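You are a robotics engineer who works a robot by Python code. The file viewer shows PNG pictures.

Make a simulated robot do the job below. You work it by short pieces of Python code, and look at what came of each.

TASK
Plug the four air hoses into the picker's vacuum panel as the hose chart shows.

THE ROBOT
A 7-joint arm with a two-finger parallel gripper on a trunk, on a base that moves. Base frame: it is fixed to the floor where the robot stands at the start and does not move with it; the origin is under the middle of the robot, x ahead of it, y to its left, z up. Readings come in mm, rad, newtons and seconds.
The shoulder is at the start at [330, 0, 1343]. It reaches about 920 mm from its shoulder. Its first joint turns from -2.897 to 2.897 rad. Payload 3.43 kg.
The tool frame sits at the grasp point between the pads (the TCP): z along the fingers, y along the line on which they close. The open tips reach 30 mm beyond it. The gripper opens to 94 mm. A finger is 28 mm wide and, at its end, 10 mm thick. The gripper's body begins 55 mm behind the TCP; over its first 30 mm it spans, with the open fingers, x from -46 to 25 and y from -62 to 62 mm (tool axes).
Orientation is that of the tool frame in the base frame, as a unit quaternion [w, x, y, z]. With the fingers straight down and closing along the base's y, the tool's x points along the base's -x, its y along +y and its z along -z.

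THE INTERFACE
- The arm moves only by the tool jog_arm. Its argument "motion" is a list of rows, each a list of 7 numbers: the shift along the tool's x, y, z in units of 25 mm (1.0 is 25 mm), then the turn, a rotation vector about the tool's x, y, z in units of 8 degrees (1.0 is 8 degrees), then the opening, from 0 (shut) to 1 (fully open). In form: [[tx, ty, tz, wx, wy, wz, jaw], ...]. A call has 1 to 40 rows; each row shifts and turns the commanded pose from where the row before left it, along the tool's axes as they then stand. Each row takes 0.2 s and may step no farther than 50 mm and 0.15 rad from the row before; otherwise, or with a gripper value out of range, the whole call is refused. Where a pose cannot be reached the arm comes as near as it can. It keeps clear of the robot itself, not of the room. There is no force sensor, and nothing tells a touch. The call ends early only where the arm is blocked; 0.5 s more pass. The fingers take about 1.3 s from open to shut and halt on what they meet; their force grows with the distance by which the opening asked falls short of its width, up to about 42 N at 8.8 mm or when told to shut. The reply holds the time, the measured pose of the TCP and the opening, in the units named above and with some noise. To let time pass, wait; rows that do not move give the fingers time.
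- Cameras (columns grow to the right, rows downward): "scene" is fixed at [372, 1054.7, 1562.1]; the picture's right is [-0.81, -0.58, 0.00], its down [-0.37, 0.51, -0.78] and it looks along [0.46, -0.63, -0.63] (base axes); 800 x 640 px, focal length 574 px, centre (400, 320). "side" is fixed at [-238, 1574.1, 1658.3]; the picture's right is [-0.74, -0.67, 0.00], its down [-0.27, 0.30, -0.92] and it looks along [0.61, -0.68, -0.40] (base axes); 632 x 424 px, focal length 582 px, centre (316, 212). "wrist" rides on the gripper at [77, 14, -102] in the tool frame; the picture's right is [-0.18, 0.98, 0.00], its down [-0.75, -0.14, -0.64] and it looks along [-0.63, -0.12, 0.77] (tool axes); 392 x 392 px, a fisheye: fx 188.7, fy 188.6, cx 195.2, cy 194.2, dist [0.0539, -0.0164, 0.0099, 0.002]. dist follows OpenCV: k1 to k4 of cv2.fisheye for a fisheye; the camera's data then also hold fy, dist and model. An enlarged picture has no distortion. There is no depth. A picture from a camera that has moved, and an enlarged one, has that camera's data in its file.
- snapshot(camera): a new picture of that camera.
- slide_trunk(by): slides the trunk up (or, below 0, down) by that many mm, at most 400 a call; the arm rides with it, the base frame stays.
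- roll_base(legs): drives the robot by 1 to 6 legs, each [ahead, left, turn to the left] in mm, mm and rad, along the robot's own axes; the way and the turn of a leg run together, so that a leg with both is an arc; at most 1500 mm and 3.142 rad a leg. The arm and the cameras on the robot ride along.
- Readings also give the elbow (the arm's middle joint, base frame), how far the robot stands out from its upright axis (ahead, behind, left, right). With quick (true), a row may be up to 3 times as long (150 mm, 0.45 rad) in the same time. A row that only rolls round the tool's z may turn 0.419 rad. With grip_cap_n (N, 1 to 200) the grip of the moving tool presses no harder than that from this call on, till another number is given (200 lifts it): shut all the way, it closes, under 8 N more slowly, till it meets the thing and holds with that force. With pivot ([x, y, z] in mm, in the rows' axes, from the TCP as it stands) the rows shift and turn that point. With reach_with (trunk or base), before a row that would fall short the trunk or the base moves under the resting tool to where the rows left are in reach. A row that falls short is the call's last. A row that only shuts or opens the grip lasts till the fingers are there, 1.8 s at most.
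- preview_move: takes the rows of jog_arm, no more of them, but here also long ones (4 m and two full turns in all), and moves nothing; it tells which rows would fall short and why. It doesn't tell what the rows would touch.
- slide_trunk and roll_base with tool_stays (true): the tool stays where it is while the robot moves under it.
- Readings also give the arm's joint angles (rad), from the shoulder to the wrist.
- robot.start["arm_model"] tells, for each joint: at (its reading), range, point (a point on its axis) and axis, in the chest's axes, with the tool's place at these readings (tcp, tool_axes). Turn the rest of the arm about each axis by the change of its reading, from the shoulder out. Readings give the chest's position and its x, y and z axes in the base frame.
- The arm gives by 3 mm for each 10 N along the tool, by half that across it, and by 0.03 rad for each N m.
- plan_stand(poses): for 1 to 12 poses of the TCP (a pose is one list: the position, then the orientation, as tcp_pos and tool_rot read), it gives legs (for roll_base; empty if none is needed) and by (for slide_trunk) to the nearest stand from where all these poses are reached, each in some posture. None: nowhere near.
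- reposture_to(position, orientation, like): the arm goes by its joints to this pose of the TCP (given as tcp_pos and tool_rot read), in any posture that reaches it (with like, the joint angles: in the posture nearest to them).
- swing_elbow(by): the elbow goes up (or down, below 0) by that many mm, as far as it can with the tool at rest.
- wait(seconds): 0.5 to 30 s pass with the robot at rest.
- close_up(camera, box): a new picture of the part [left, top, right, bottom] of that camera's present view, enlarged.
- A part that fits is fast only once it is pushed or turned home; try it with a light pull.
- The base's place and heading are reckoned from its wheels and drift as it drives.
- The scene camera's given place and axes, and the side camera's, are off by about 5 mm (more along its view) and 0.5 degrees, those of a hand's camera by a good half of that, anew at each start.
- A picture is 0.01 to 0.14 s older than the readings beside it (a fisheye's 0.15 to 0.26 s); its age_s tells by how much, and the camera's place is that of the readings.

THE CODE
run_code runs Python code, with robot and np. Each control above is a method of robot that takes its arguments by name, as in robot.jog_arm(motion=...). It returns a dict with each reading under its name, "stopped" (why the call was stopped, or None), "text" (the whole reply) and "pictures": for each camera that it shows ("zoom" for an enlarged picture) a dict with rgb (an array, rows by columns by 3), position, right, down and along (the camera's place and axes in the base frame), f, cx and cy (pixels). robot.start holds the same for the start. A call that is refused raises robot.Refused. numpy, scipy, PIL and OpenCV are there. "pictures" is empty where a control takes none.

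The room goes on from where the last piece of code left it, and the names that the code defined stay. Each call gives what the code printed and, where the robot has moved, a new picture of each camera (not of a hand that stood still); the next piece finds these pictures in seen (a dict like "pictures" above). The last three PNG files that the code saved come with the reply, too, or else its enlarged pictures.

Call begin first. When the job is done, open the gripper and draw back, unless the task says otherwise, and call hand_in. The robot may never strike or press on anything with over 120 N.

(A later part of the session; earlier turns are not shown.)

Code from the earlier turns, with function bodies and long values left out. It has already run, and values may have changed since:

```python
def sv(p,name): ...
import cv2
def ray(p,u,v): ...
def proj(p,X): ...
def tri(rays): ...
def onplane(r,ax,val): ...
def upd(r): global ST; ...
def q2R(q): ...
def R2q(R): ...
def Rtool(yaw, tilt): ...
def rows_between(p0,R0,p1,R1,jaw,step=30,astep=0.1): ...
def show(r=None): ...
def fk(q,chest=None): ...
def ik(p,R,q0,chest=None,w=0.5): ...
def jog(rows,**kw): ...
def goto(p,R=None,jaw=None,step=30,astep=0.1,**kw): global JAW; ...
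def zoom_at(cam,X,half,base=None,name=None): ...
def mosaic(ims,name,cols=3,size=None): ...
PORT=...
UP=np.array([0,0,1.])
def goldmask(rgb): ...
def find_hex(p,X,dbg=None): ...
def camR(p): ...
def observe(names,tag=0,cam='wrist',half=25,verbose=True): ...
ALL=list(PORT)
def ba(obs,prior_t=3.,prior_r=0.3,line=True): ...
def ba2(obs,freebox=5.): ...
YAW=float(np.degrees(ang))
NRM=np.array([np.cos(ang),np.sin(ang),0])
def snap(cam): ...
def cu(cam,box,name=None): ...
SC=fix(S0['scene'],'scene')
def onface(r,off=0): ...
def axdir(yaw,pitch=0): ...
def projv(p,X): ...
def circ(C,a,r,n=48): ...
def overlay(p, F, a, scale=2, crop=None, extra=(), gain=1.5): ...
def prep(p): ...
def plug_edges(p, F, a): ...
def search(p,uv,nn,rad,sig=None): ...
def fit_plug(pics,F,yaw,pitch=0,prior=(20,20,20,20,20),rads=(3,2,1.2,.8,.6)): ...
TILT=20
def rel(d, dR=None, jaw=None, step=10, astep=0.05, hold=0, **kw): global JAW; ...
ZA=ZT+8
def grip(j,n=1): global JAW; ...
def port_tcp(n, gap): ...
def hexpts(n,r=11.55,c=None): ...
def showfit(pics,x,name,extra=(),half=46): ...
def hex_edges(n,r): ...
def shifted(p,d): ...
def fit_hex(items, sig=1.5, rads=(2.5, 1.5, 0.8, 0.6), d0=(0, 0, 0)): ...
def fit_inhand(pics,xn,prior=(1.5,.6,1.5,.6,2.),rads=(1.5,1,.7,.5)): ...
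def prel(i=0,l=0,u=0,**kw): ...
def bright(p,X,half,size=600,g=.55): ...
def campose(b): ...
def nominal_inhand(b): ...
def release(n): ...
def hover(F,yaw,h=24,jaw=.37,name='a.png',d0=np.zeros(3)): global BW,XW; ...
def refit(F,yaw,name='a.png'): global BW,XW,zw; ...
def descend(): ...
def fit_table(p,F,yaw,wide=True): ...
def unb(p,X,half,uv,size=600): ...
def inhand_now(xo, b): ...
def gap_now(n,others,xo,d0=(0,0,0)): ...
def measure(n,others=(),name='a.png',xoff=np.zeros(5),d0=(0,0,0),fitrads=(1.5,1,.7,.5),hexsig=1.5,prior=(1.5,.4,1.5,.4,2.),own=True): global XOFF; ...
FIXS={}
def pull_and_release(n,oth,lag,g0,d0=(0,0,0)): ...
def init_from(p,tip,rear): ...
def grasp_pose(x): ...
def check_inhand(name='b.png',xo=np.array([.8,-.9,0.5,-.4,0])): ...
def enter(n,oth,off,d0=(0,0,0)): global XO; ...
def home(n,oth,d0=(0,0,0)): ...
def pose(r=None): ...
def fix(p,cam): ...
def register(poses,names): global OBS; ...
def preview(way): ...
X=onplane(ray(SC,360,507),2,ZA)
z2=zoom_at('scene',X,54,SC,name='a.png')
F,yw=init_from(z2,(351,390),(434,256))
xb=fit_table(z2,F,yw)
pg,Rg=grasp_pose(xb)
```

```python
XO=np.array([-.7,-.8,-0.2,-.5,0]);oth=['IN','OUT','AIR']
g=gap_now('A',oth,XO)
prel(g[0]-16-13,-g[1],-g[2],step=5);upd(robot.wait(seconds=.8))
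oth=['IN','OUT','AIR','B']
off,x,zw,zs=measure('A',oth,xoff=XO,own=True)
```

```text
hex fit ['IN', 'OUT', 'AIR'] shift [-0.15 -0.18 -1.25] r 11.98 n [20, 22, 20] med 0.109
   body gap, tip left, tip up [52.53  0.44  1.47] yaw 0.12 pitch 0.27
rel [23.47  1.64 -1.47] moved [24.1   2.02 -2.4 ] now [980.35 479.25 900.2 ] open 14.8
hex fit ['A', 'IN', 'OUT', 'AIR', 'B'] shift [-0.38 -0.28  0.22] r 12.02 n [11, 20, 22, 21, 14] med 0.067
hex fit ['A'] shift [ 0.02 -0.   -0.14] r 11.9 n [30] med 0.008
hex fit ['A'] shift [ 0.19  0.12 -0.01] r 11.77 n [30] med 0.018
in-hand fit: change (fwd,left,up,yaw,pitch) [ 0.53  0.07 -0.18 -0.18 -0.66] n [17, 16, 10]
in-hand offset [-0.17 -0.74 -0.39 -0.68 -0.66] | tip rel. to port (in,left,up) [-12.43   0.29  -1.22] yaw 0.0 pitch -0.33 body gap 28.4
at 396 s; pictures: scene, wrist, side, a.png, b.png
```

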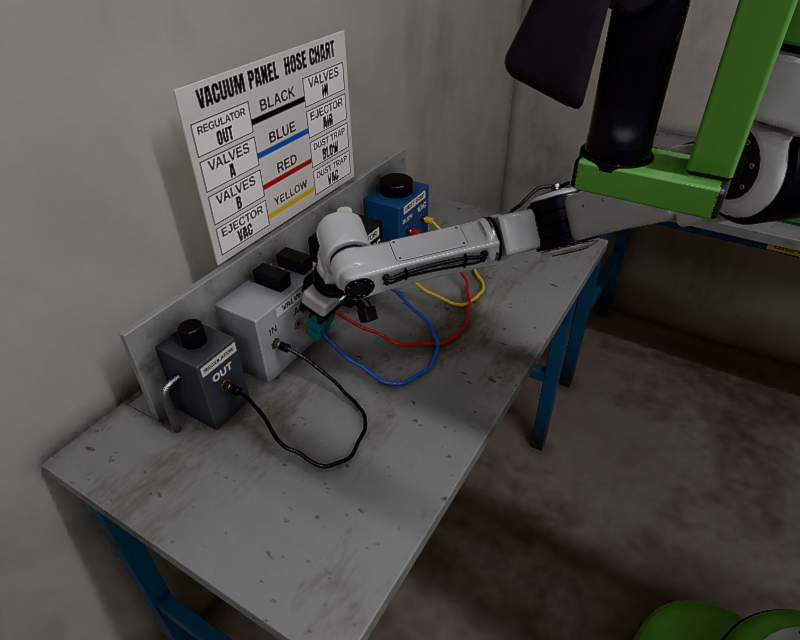

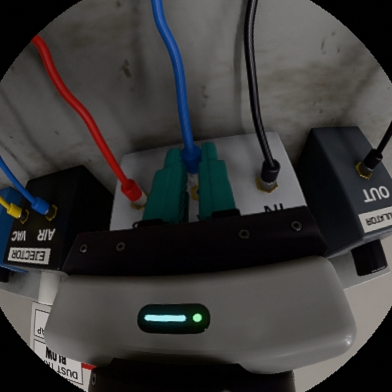

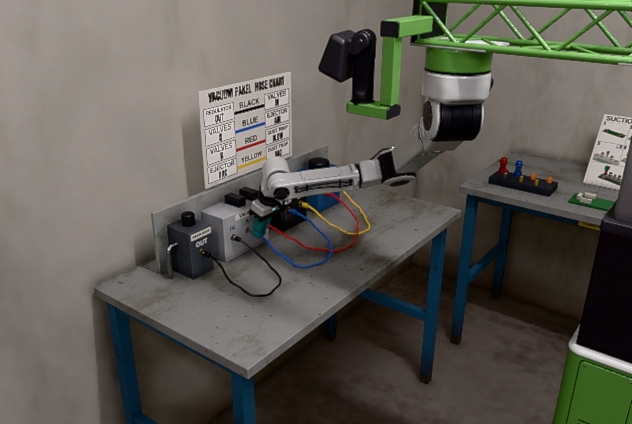

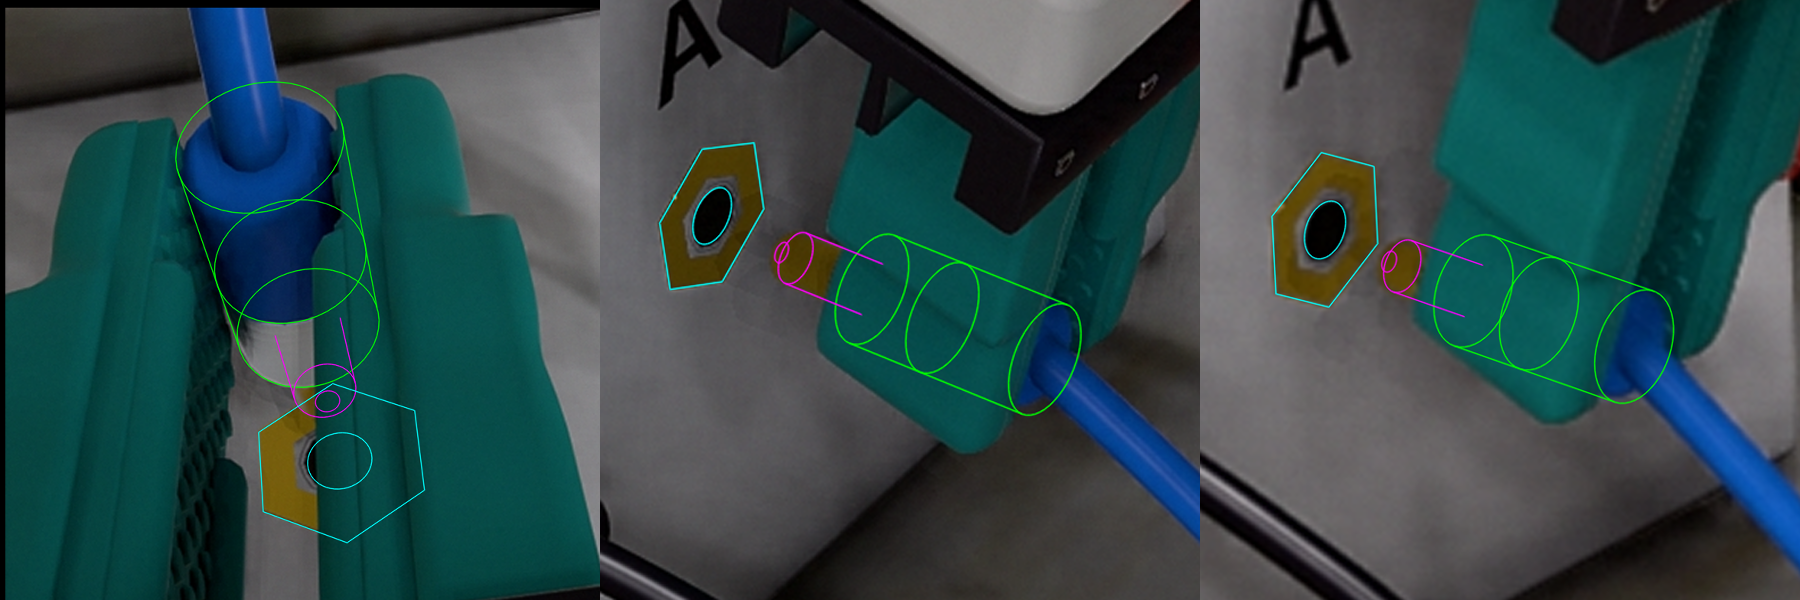

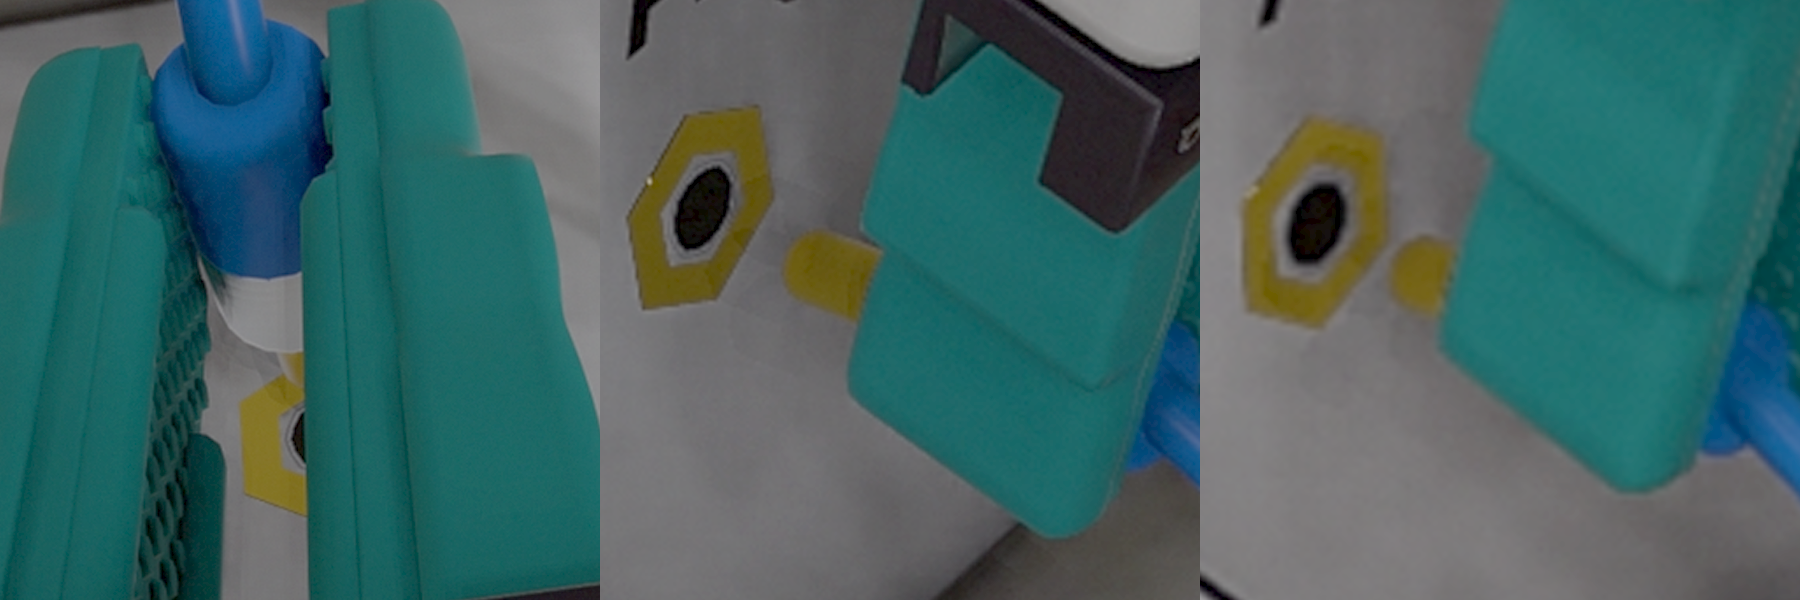

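```python
_=enter('A',oth,off)
```

```text
rel [8.92 0.5  1.22] moved [9.1  0.01 1.5 ] now [989.25 479.36 901.8 ] open 14.8
hex fit ['IN', 'OUT', 'AIR', 'B'] shift [-1.69 -0.83 -0.02] r 12.03 n [20, 22, 21, 21] med 0.052
   body gap, tip left, tip up [18.99  0.13  0.22] yaw 0.05 pitch -0.38
rel [8.96 0.79 0.  ] moved [ 8.    1.01 -0.4 ] now [997.05 480.06 901.4 ] open 14.8
hex fit ['IN', 'OUT', 'AIR', 'B'] shift [0.36 0.44 0.04] r 12.03 n [20, 22, 21, 21] med 0.072
in-hand offset [-0.17 -0.74 -0.39 -0.68 -0.66] | tip rel. to port (in,left,up) [ 4.68 -0.37  0.01] yaw 0.08 pitch -0.71 body gap 11.3
at 400 s; pictures: scene, wrist, side, a.png, b.png
```

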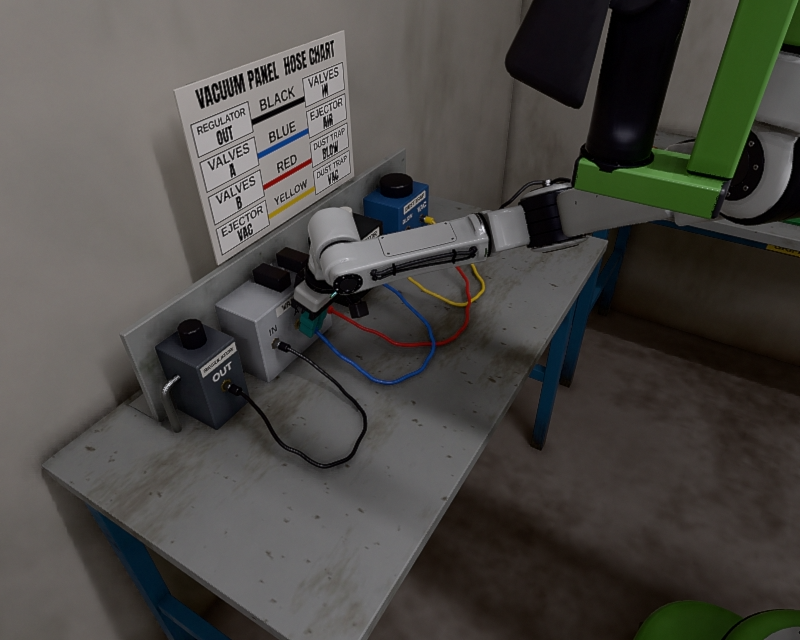

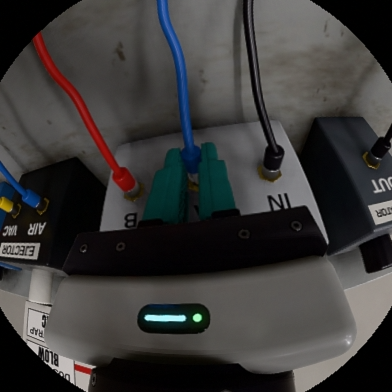

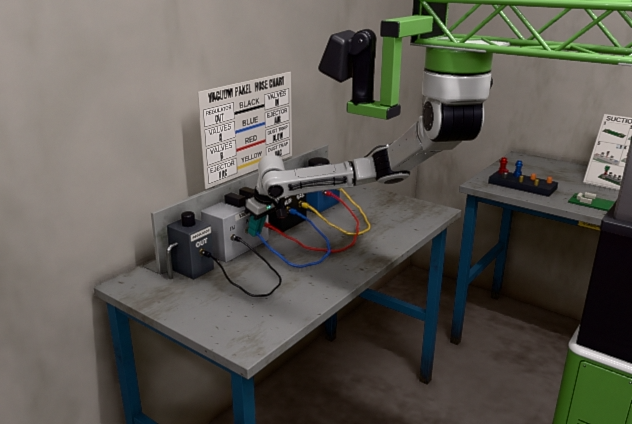

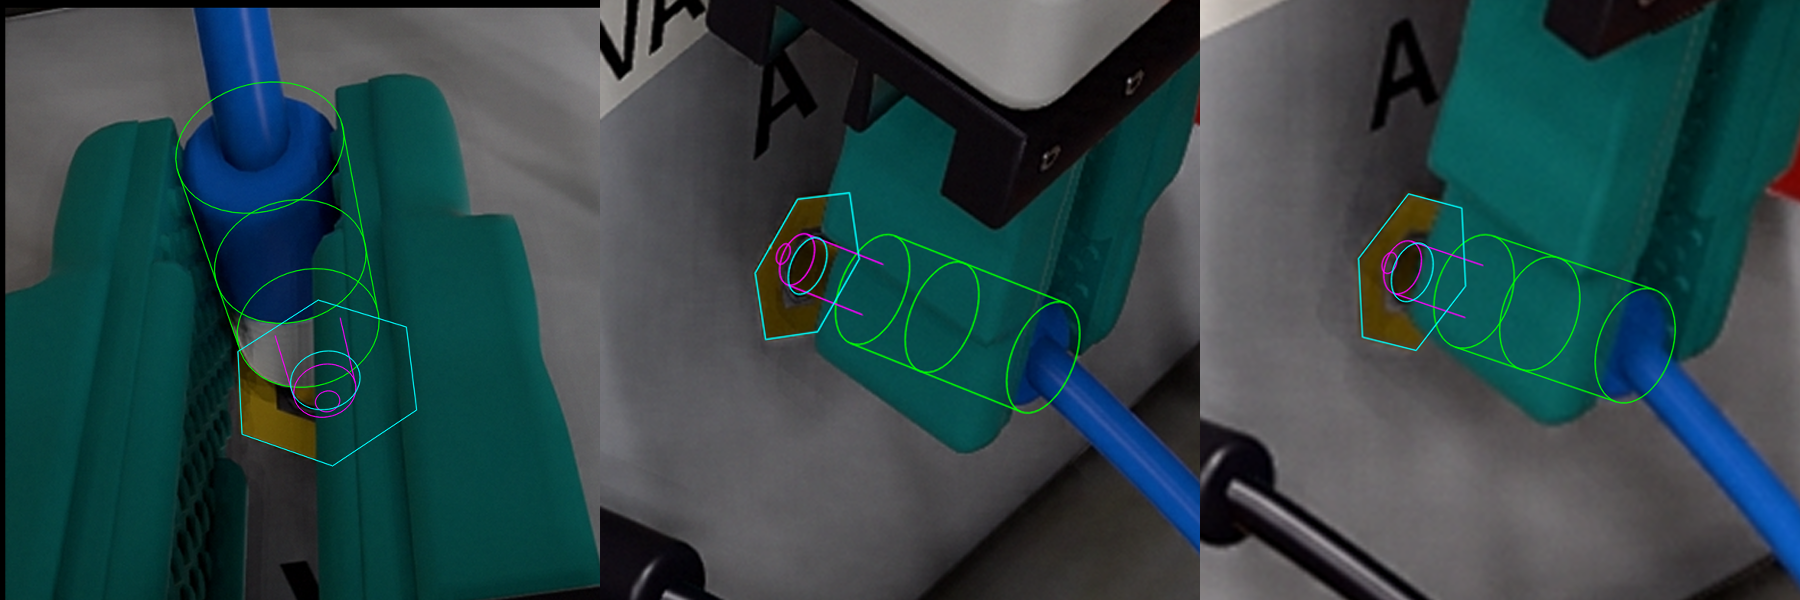

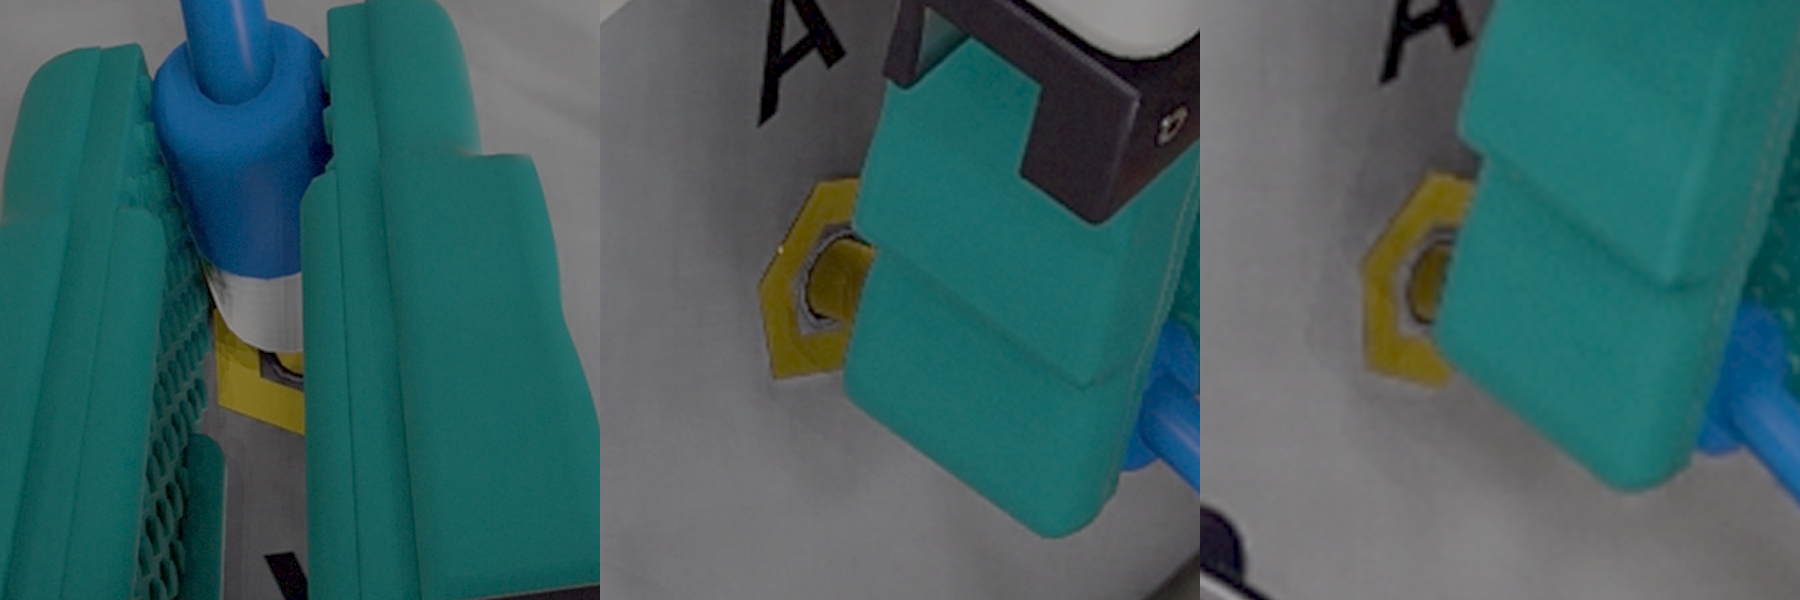

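```python
home('A',oth)
```

```text
rel [7.97 0.71 0.  ] moved [ 6.   0.7 -0.5] now [1003.25  480.86  900.9 ] open 14.8
hex fit ['IN', 'OUT', 'AIR', 'B'] shift [-0.34  0.39 -0.63] r 12.03 n [20, 22, 21, 21] med 0.071
   body gap, tip left, tip up [ 5.   -0.12 -0.05] yaw -0.06 pitch -1.15
rel [4.98 0.44 0.  ] moved [ 3.7 -0.1 -0.6] now [1007.05  480.77  900.3 ] open 14.8
hex fit ['IN', 'OUT', 'AIR', 'B'] shift [-0.36 -0.78 -0.26] r 12.03 n [20, 22, 21, 21] med 0.058
   body gap, tip left, tip up [ 0.55 -0.13 -0.1 ] yaw -0.12 pitch -1.12
rel [1.99 0.18 0.  ] moved [0.1 0.  0.1] now [1007.15  480.77  900.4 ] open 14.8
hex fit ['IN', 'OUT', 'AIR', 'B'] shift [-1.11 -0.61  0.33] r 12.02 n [20, 16, 22, 21] med 0.158
   body gap, tip left, tip up [ 0.47 -0.17 -0.08] yaw -0.18 pitch -1.45
gaps [np.float64(4.99649834441861), np.float64(0.5451618695845591), np.float64(0.4722936317064763)] commanded -5.0
rel [-7.04 -0.62  0.  ] moved [-0.3 -0.2 -0.5] now [1006.85  480.67  900.  ] open 14.8
hex fit ['IN', 'OUT', 'AIR', 'B'] shift [-0.37  1.86  0.38] r 12.0 n [20, 12, 19, 21] med 0.109
   body gap, tip left, tip up [ 0.32 -0.06 -0.12] yaw -0.23 pitch -0.54
rel [1.59 0.14 0.  ] moved [0.1 0.  0. ] now [1006.85  480.67  899.9 ] open 14.8
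opening 33.6 [1007.7, 480.9, 900.6]
rel [-17.93  -1.59  42.  ] moved [-16.9   -1.61  43.2 ] now [990.25 479.16 943.7 ] open 33.6
rel [-44.82  -3.97  25.  ] moved [-44.5   -2.13  26.4 ] now [945.75 477.03 970.1 ] open 33.6
at 412 s; pictures: scene, wrist, side, a.png, b.png
```

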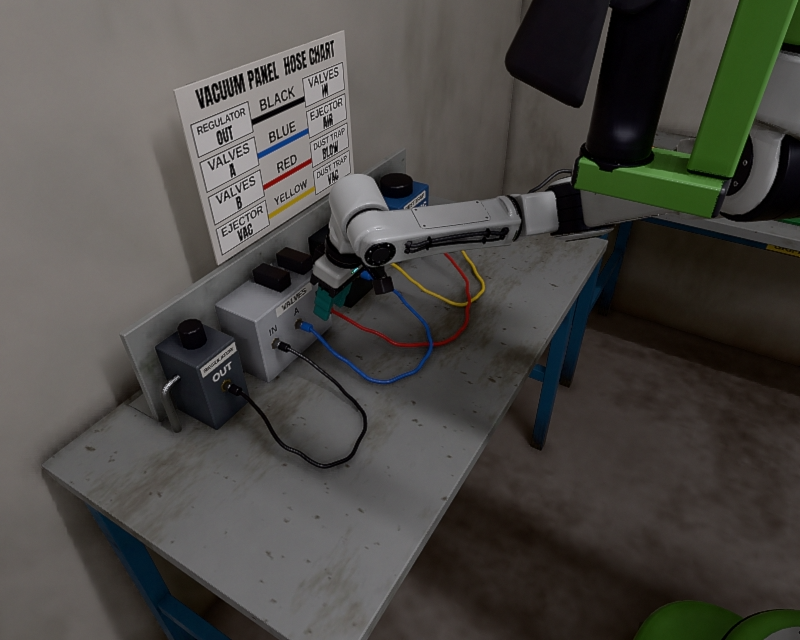

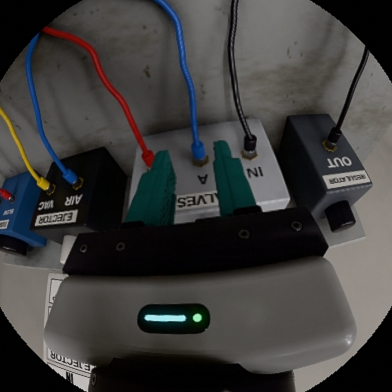

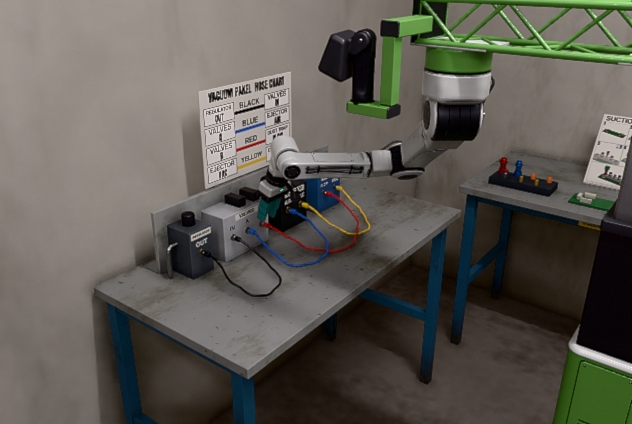

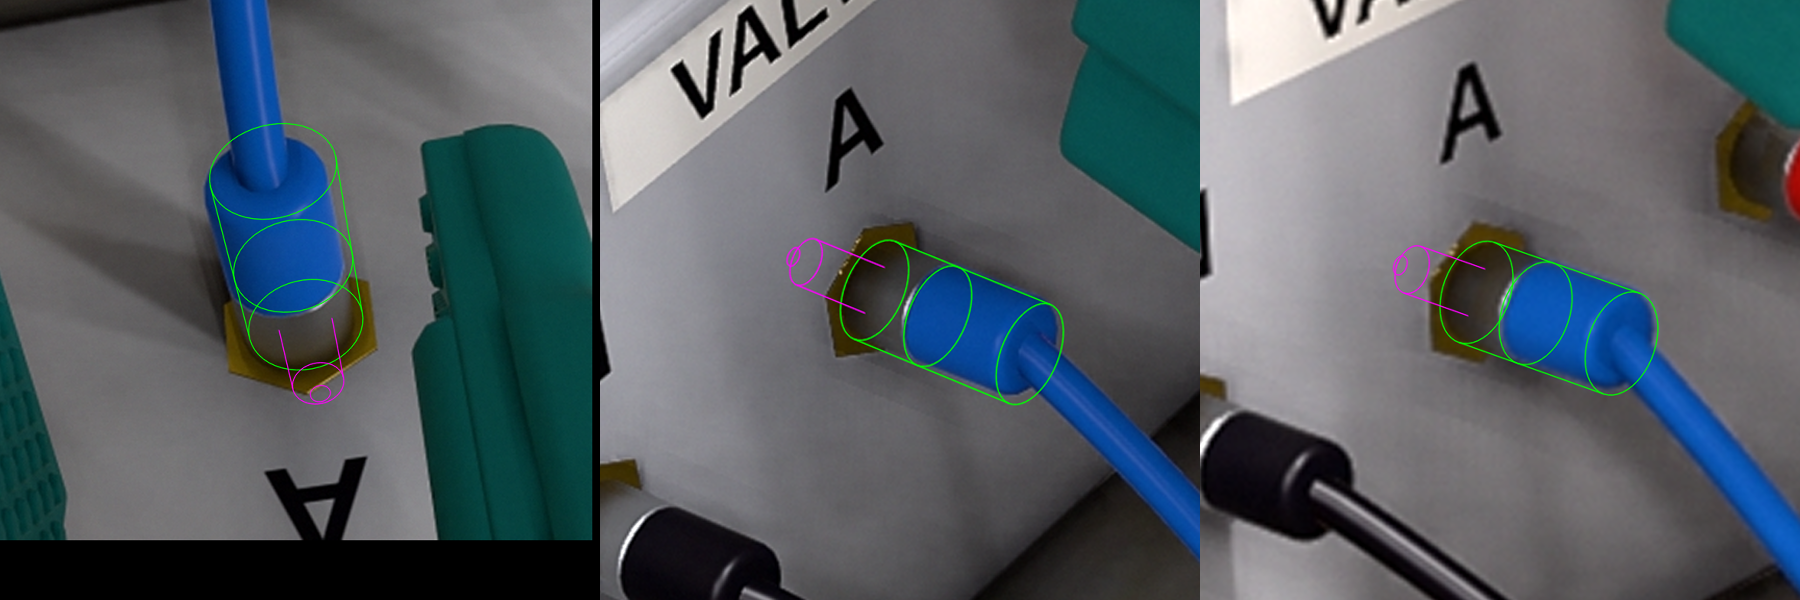

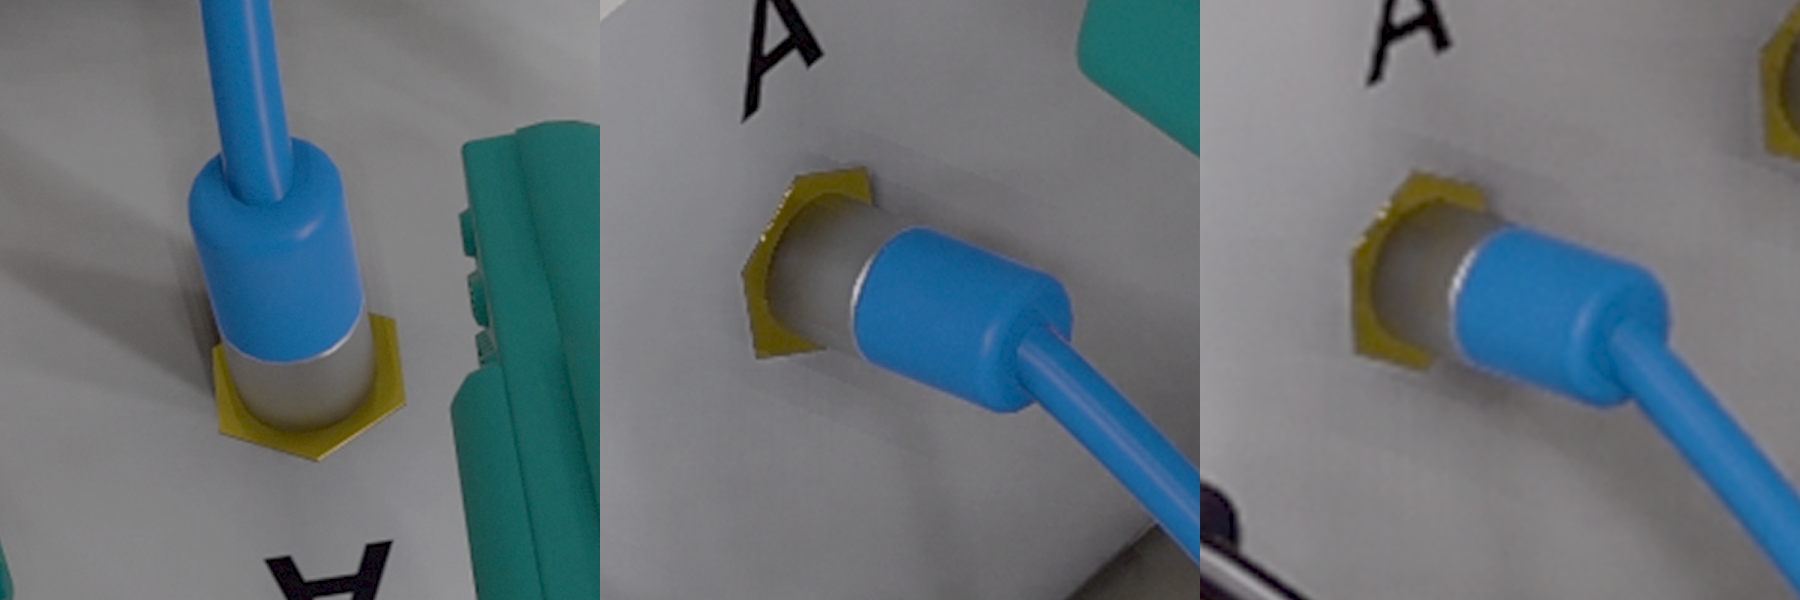

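```python
goto([800,380,1030],Rtool(YAW,TILT),jaw=1.0,step=25)
goto([720,250,1030],Rtool(YAW,10),step=25)
upd(robot.wait(seconds=10))
ims=[]
for n in ALL:
    z=prep(zoom_at('scene',PORT[n]-NRM*15,54,SC));z=shifted(z,FIXS.get(n,[np.zeros(3)])[0])
    # rear end of the coloured body and its sides: fit the distance along the port's axis only
    g=0.
    for rad in (2,1,.6):
        F=PORT[n]-NRM*g;P,O=plug_edges(z,F,NRM);P,O=P[-11:],O[-11:];uv=projv(z,P);dv=projv(z,P+NRM*.1)-uv;k=np.linalg.norm(dv,axis=1)*10;nn=dv/np.linalg.norm(dv,axis=1)[:,None]
        E,ok,gv=search(z,uv,nn,max(2,rad*k.mean()));g-=np.median((((E-uv)*nn).sum(1)/k)[ok])
    print(n,'gap to face about',round(g,2),'mm')
    im=bright(z,PORT[n]-NRM*8+UP*8,38,400,.6).copy();cv2.putText(im,n,(8,390),0,.8,(255,255,255),2);ims.append(im)
mosaic(ims,'a.png',4)
cu('scene',[150,20,510,480],'b.png');show()
```

```text
goto [ 800.  380. 1030.] err [ 1.02 -2.07 -1.8 ] rot err deg [-0.3  -0.32  0.05] open 93.8
goto [ 720.  250. 1030.] err [-1.9   0.68  0.6 ] rot err deg [ 0.71 -0.08  0.1 ] open 93.8
OUT gap to face about -0.06 mm
IN gap to face about -0.25 mm
A gap to face about -0.16 mm
B gap to face about -0.06 mm
AIR gap to face about -0.04 mm
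VAC gap to face about -0.54 mm
BLOW gap to face about -0.07 mm
TVAC gap to face about -0.15 mm
clock 425.6; tcp_pos [718.8, 251.2, 1030.7]; tool_rot [0.087, -0.044, 0.995, 0.009]; opening 93.8; joint angles [1.799, 1.119, -1.798, 2.438, 1.011, -1.627, 0.628]; elbow [373.8, 103.5, 1177.7]; trunk travel left (down, up) [-539.0, 71.0]; robot x, y, heading [57.9, 405.0, 0.087]; chest position [386.1, 434.7, 1345.3];
at 426 s; pictures: scene, wrist, side, a.png, b.png
```

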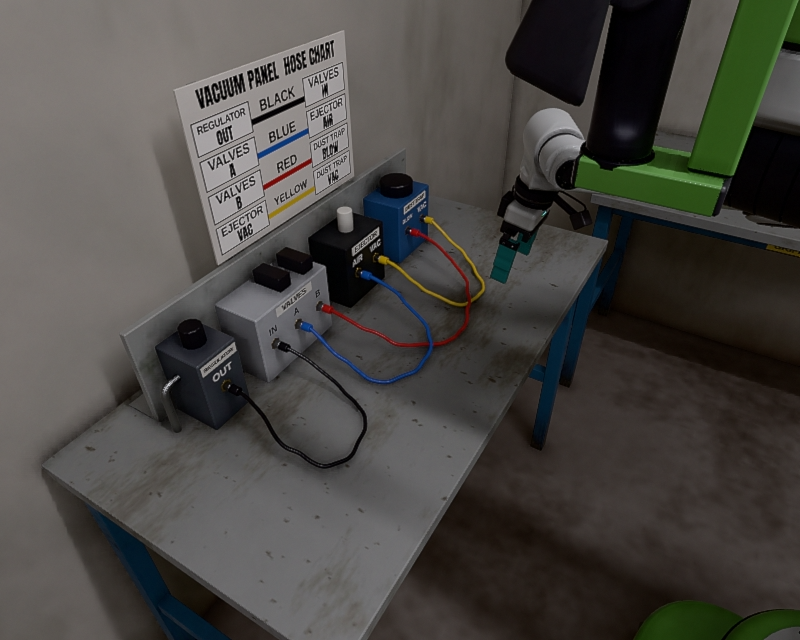

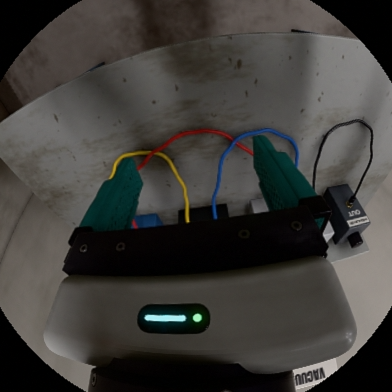

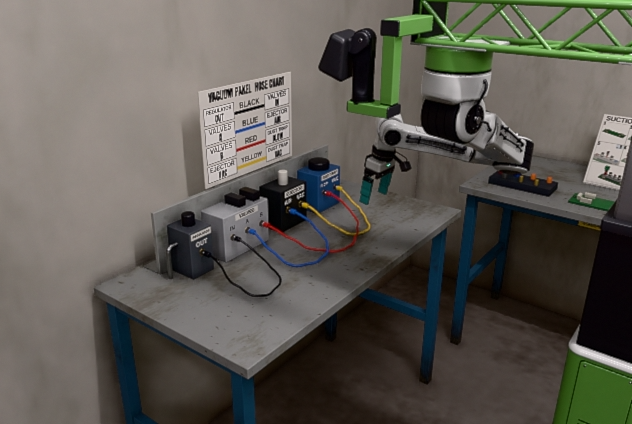

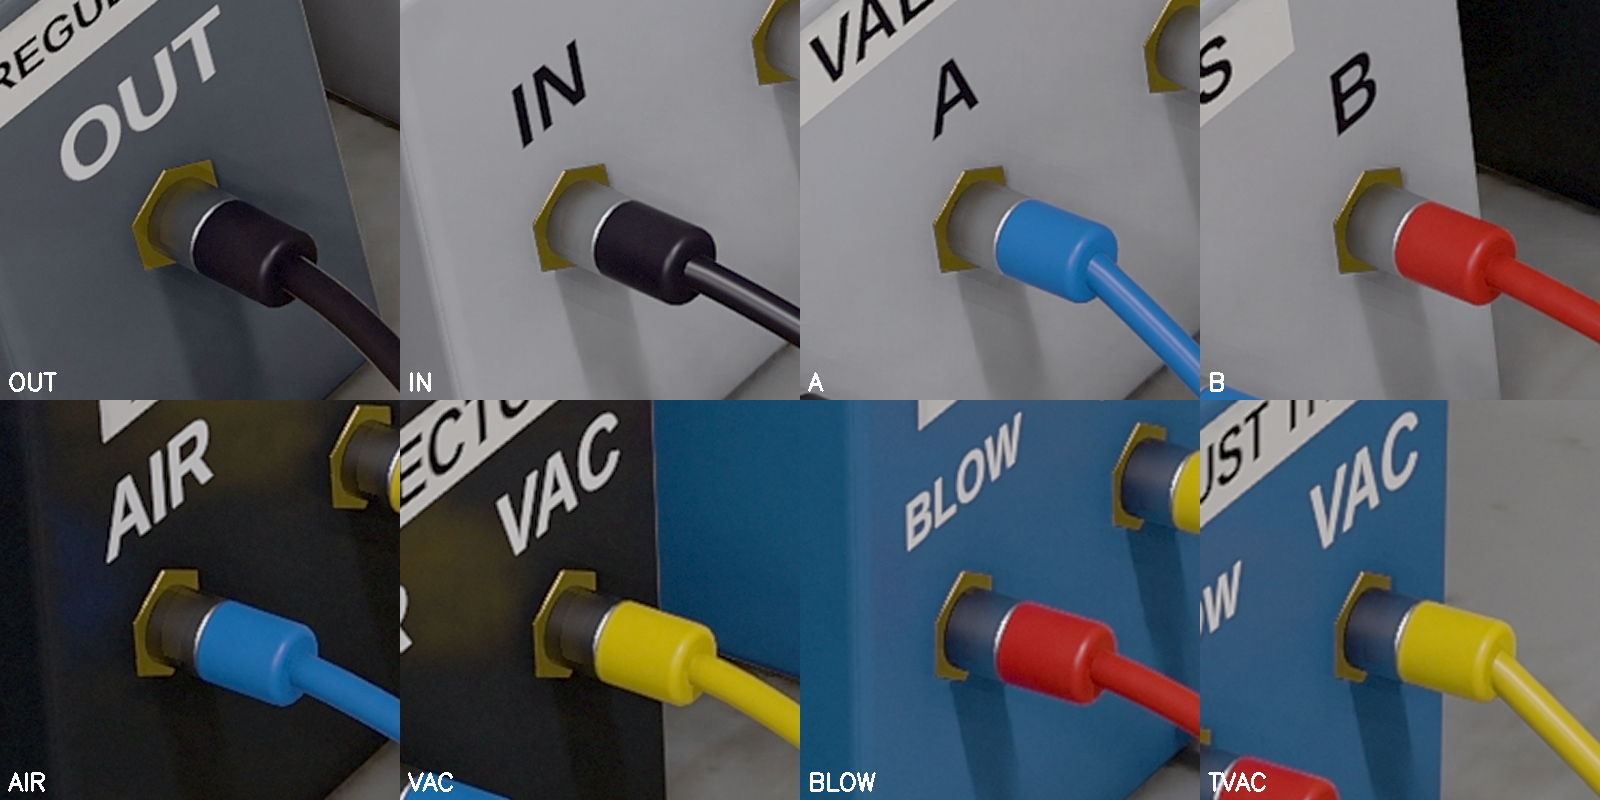

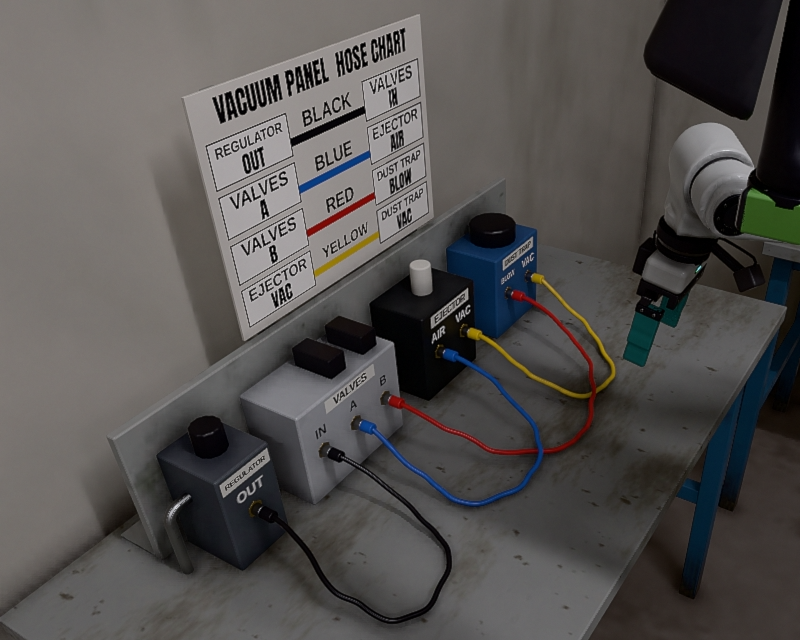

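Request:
hand_in()

```text
Handed in.
```

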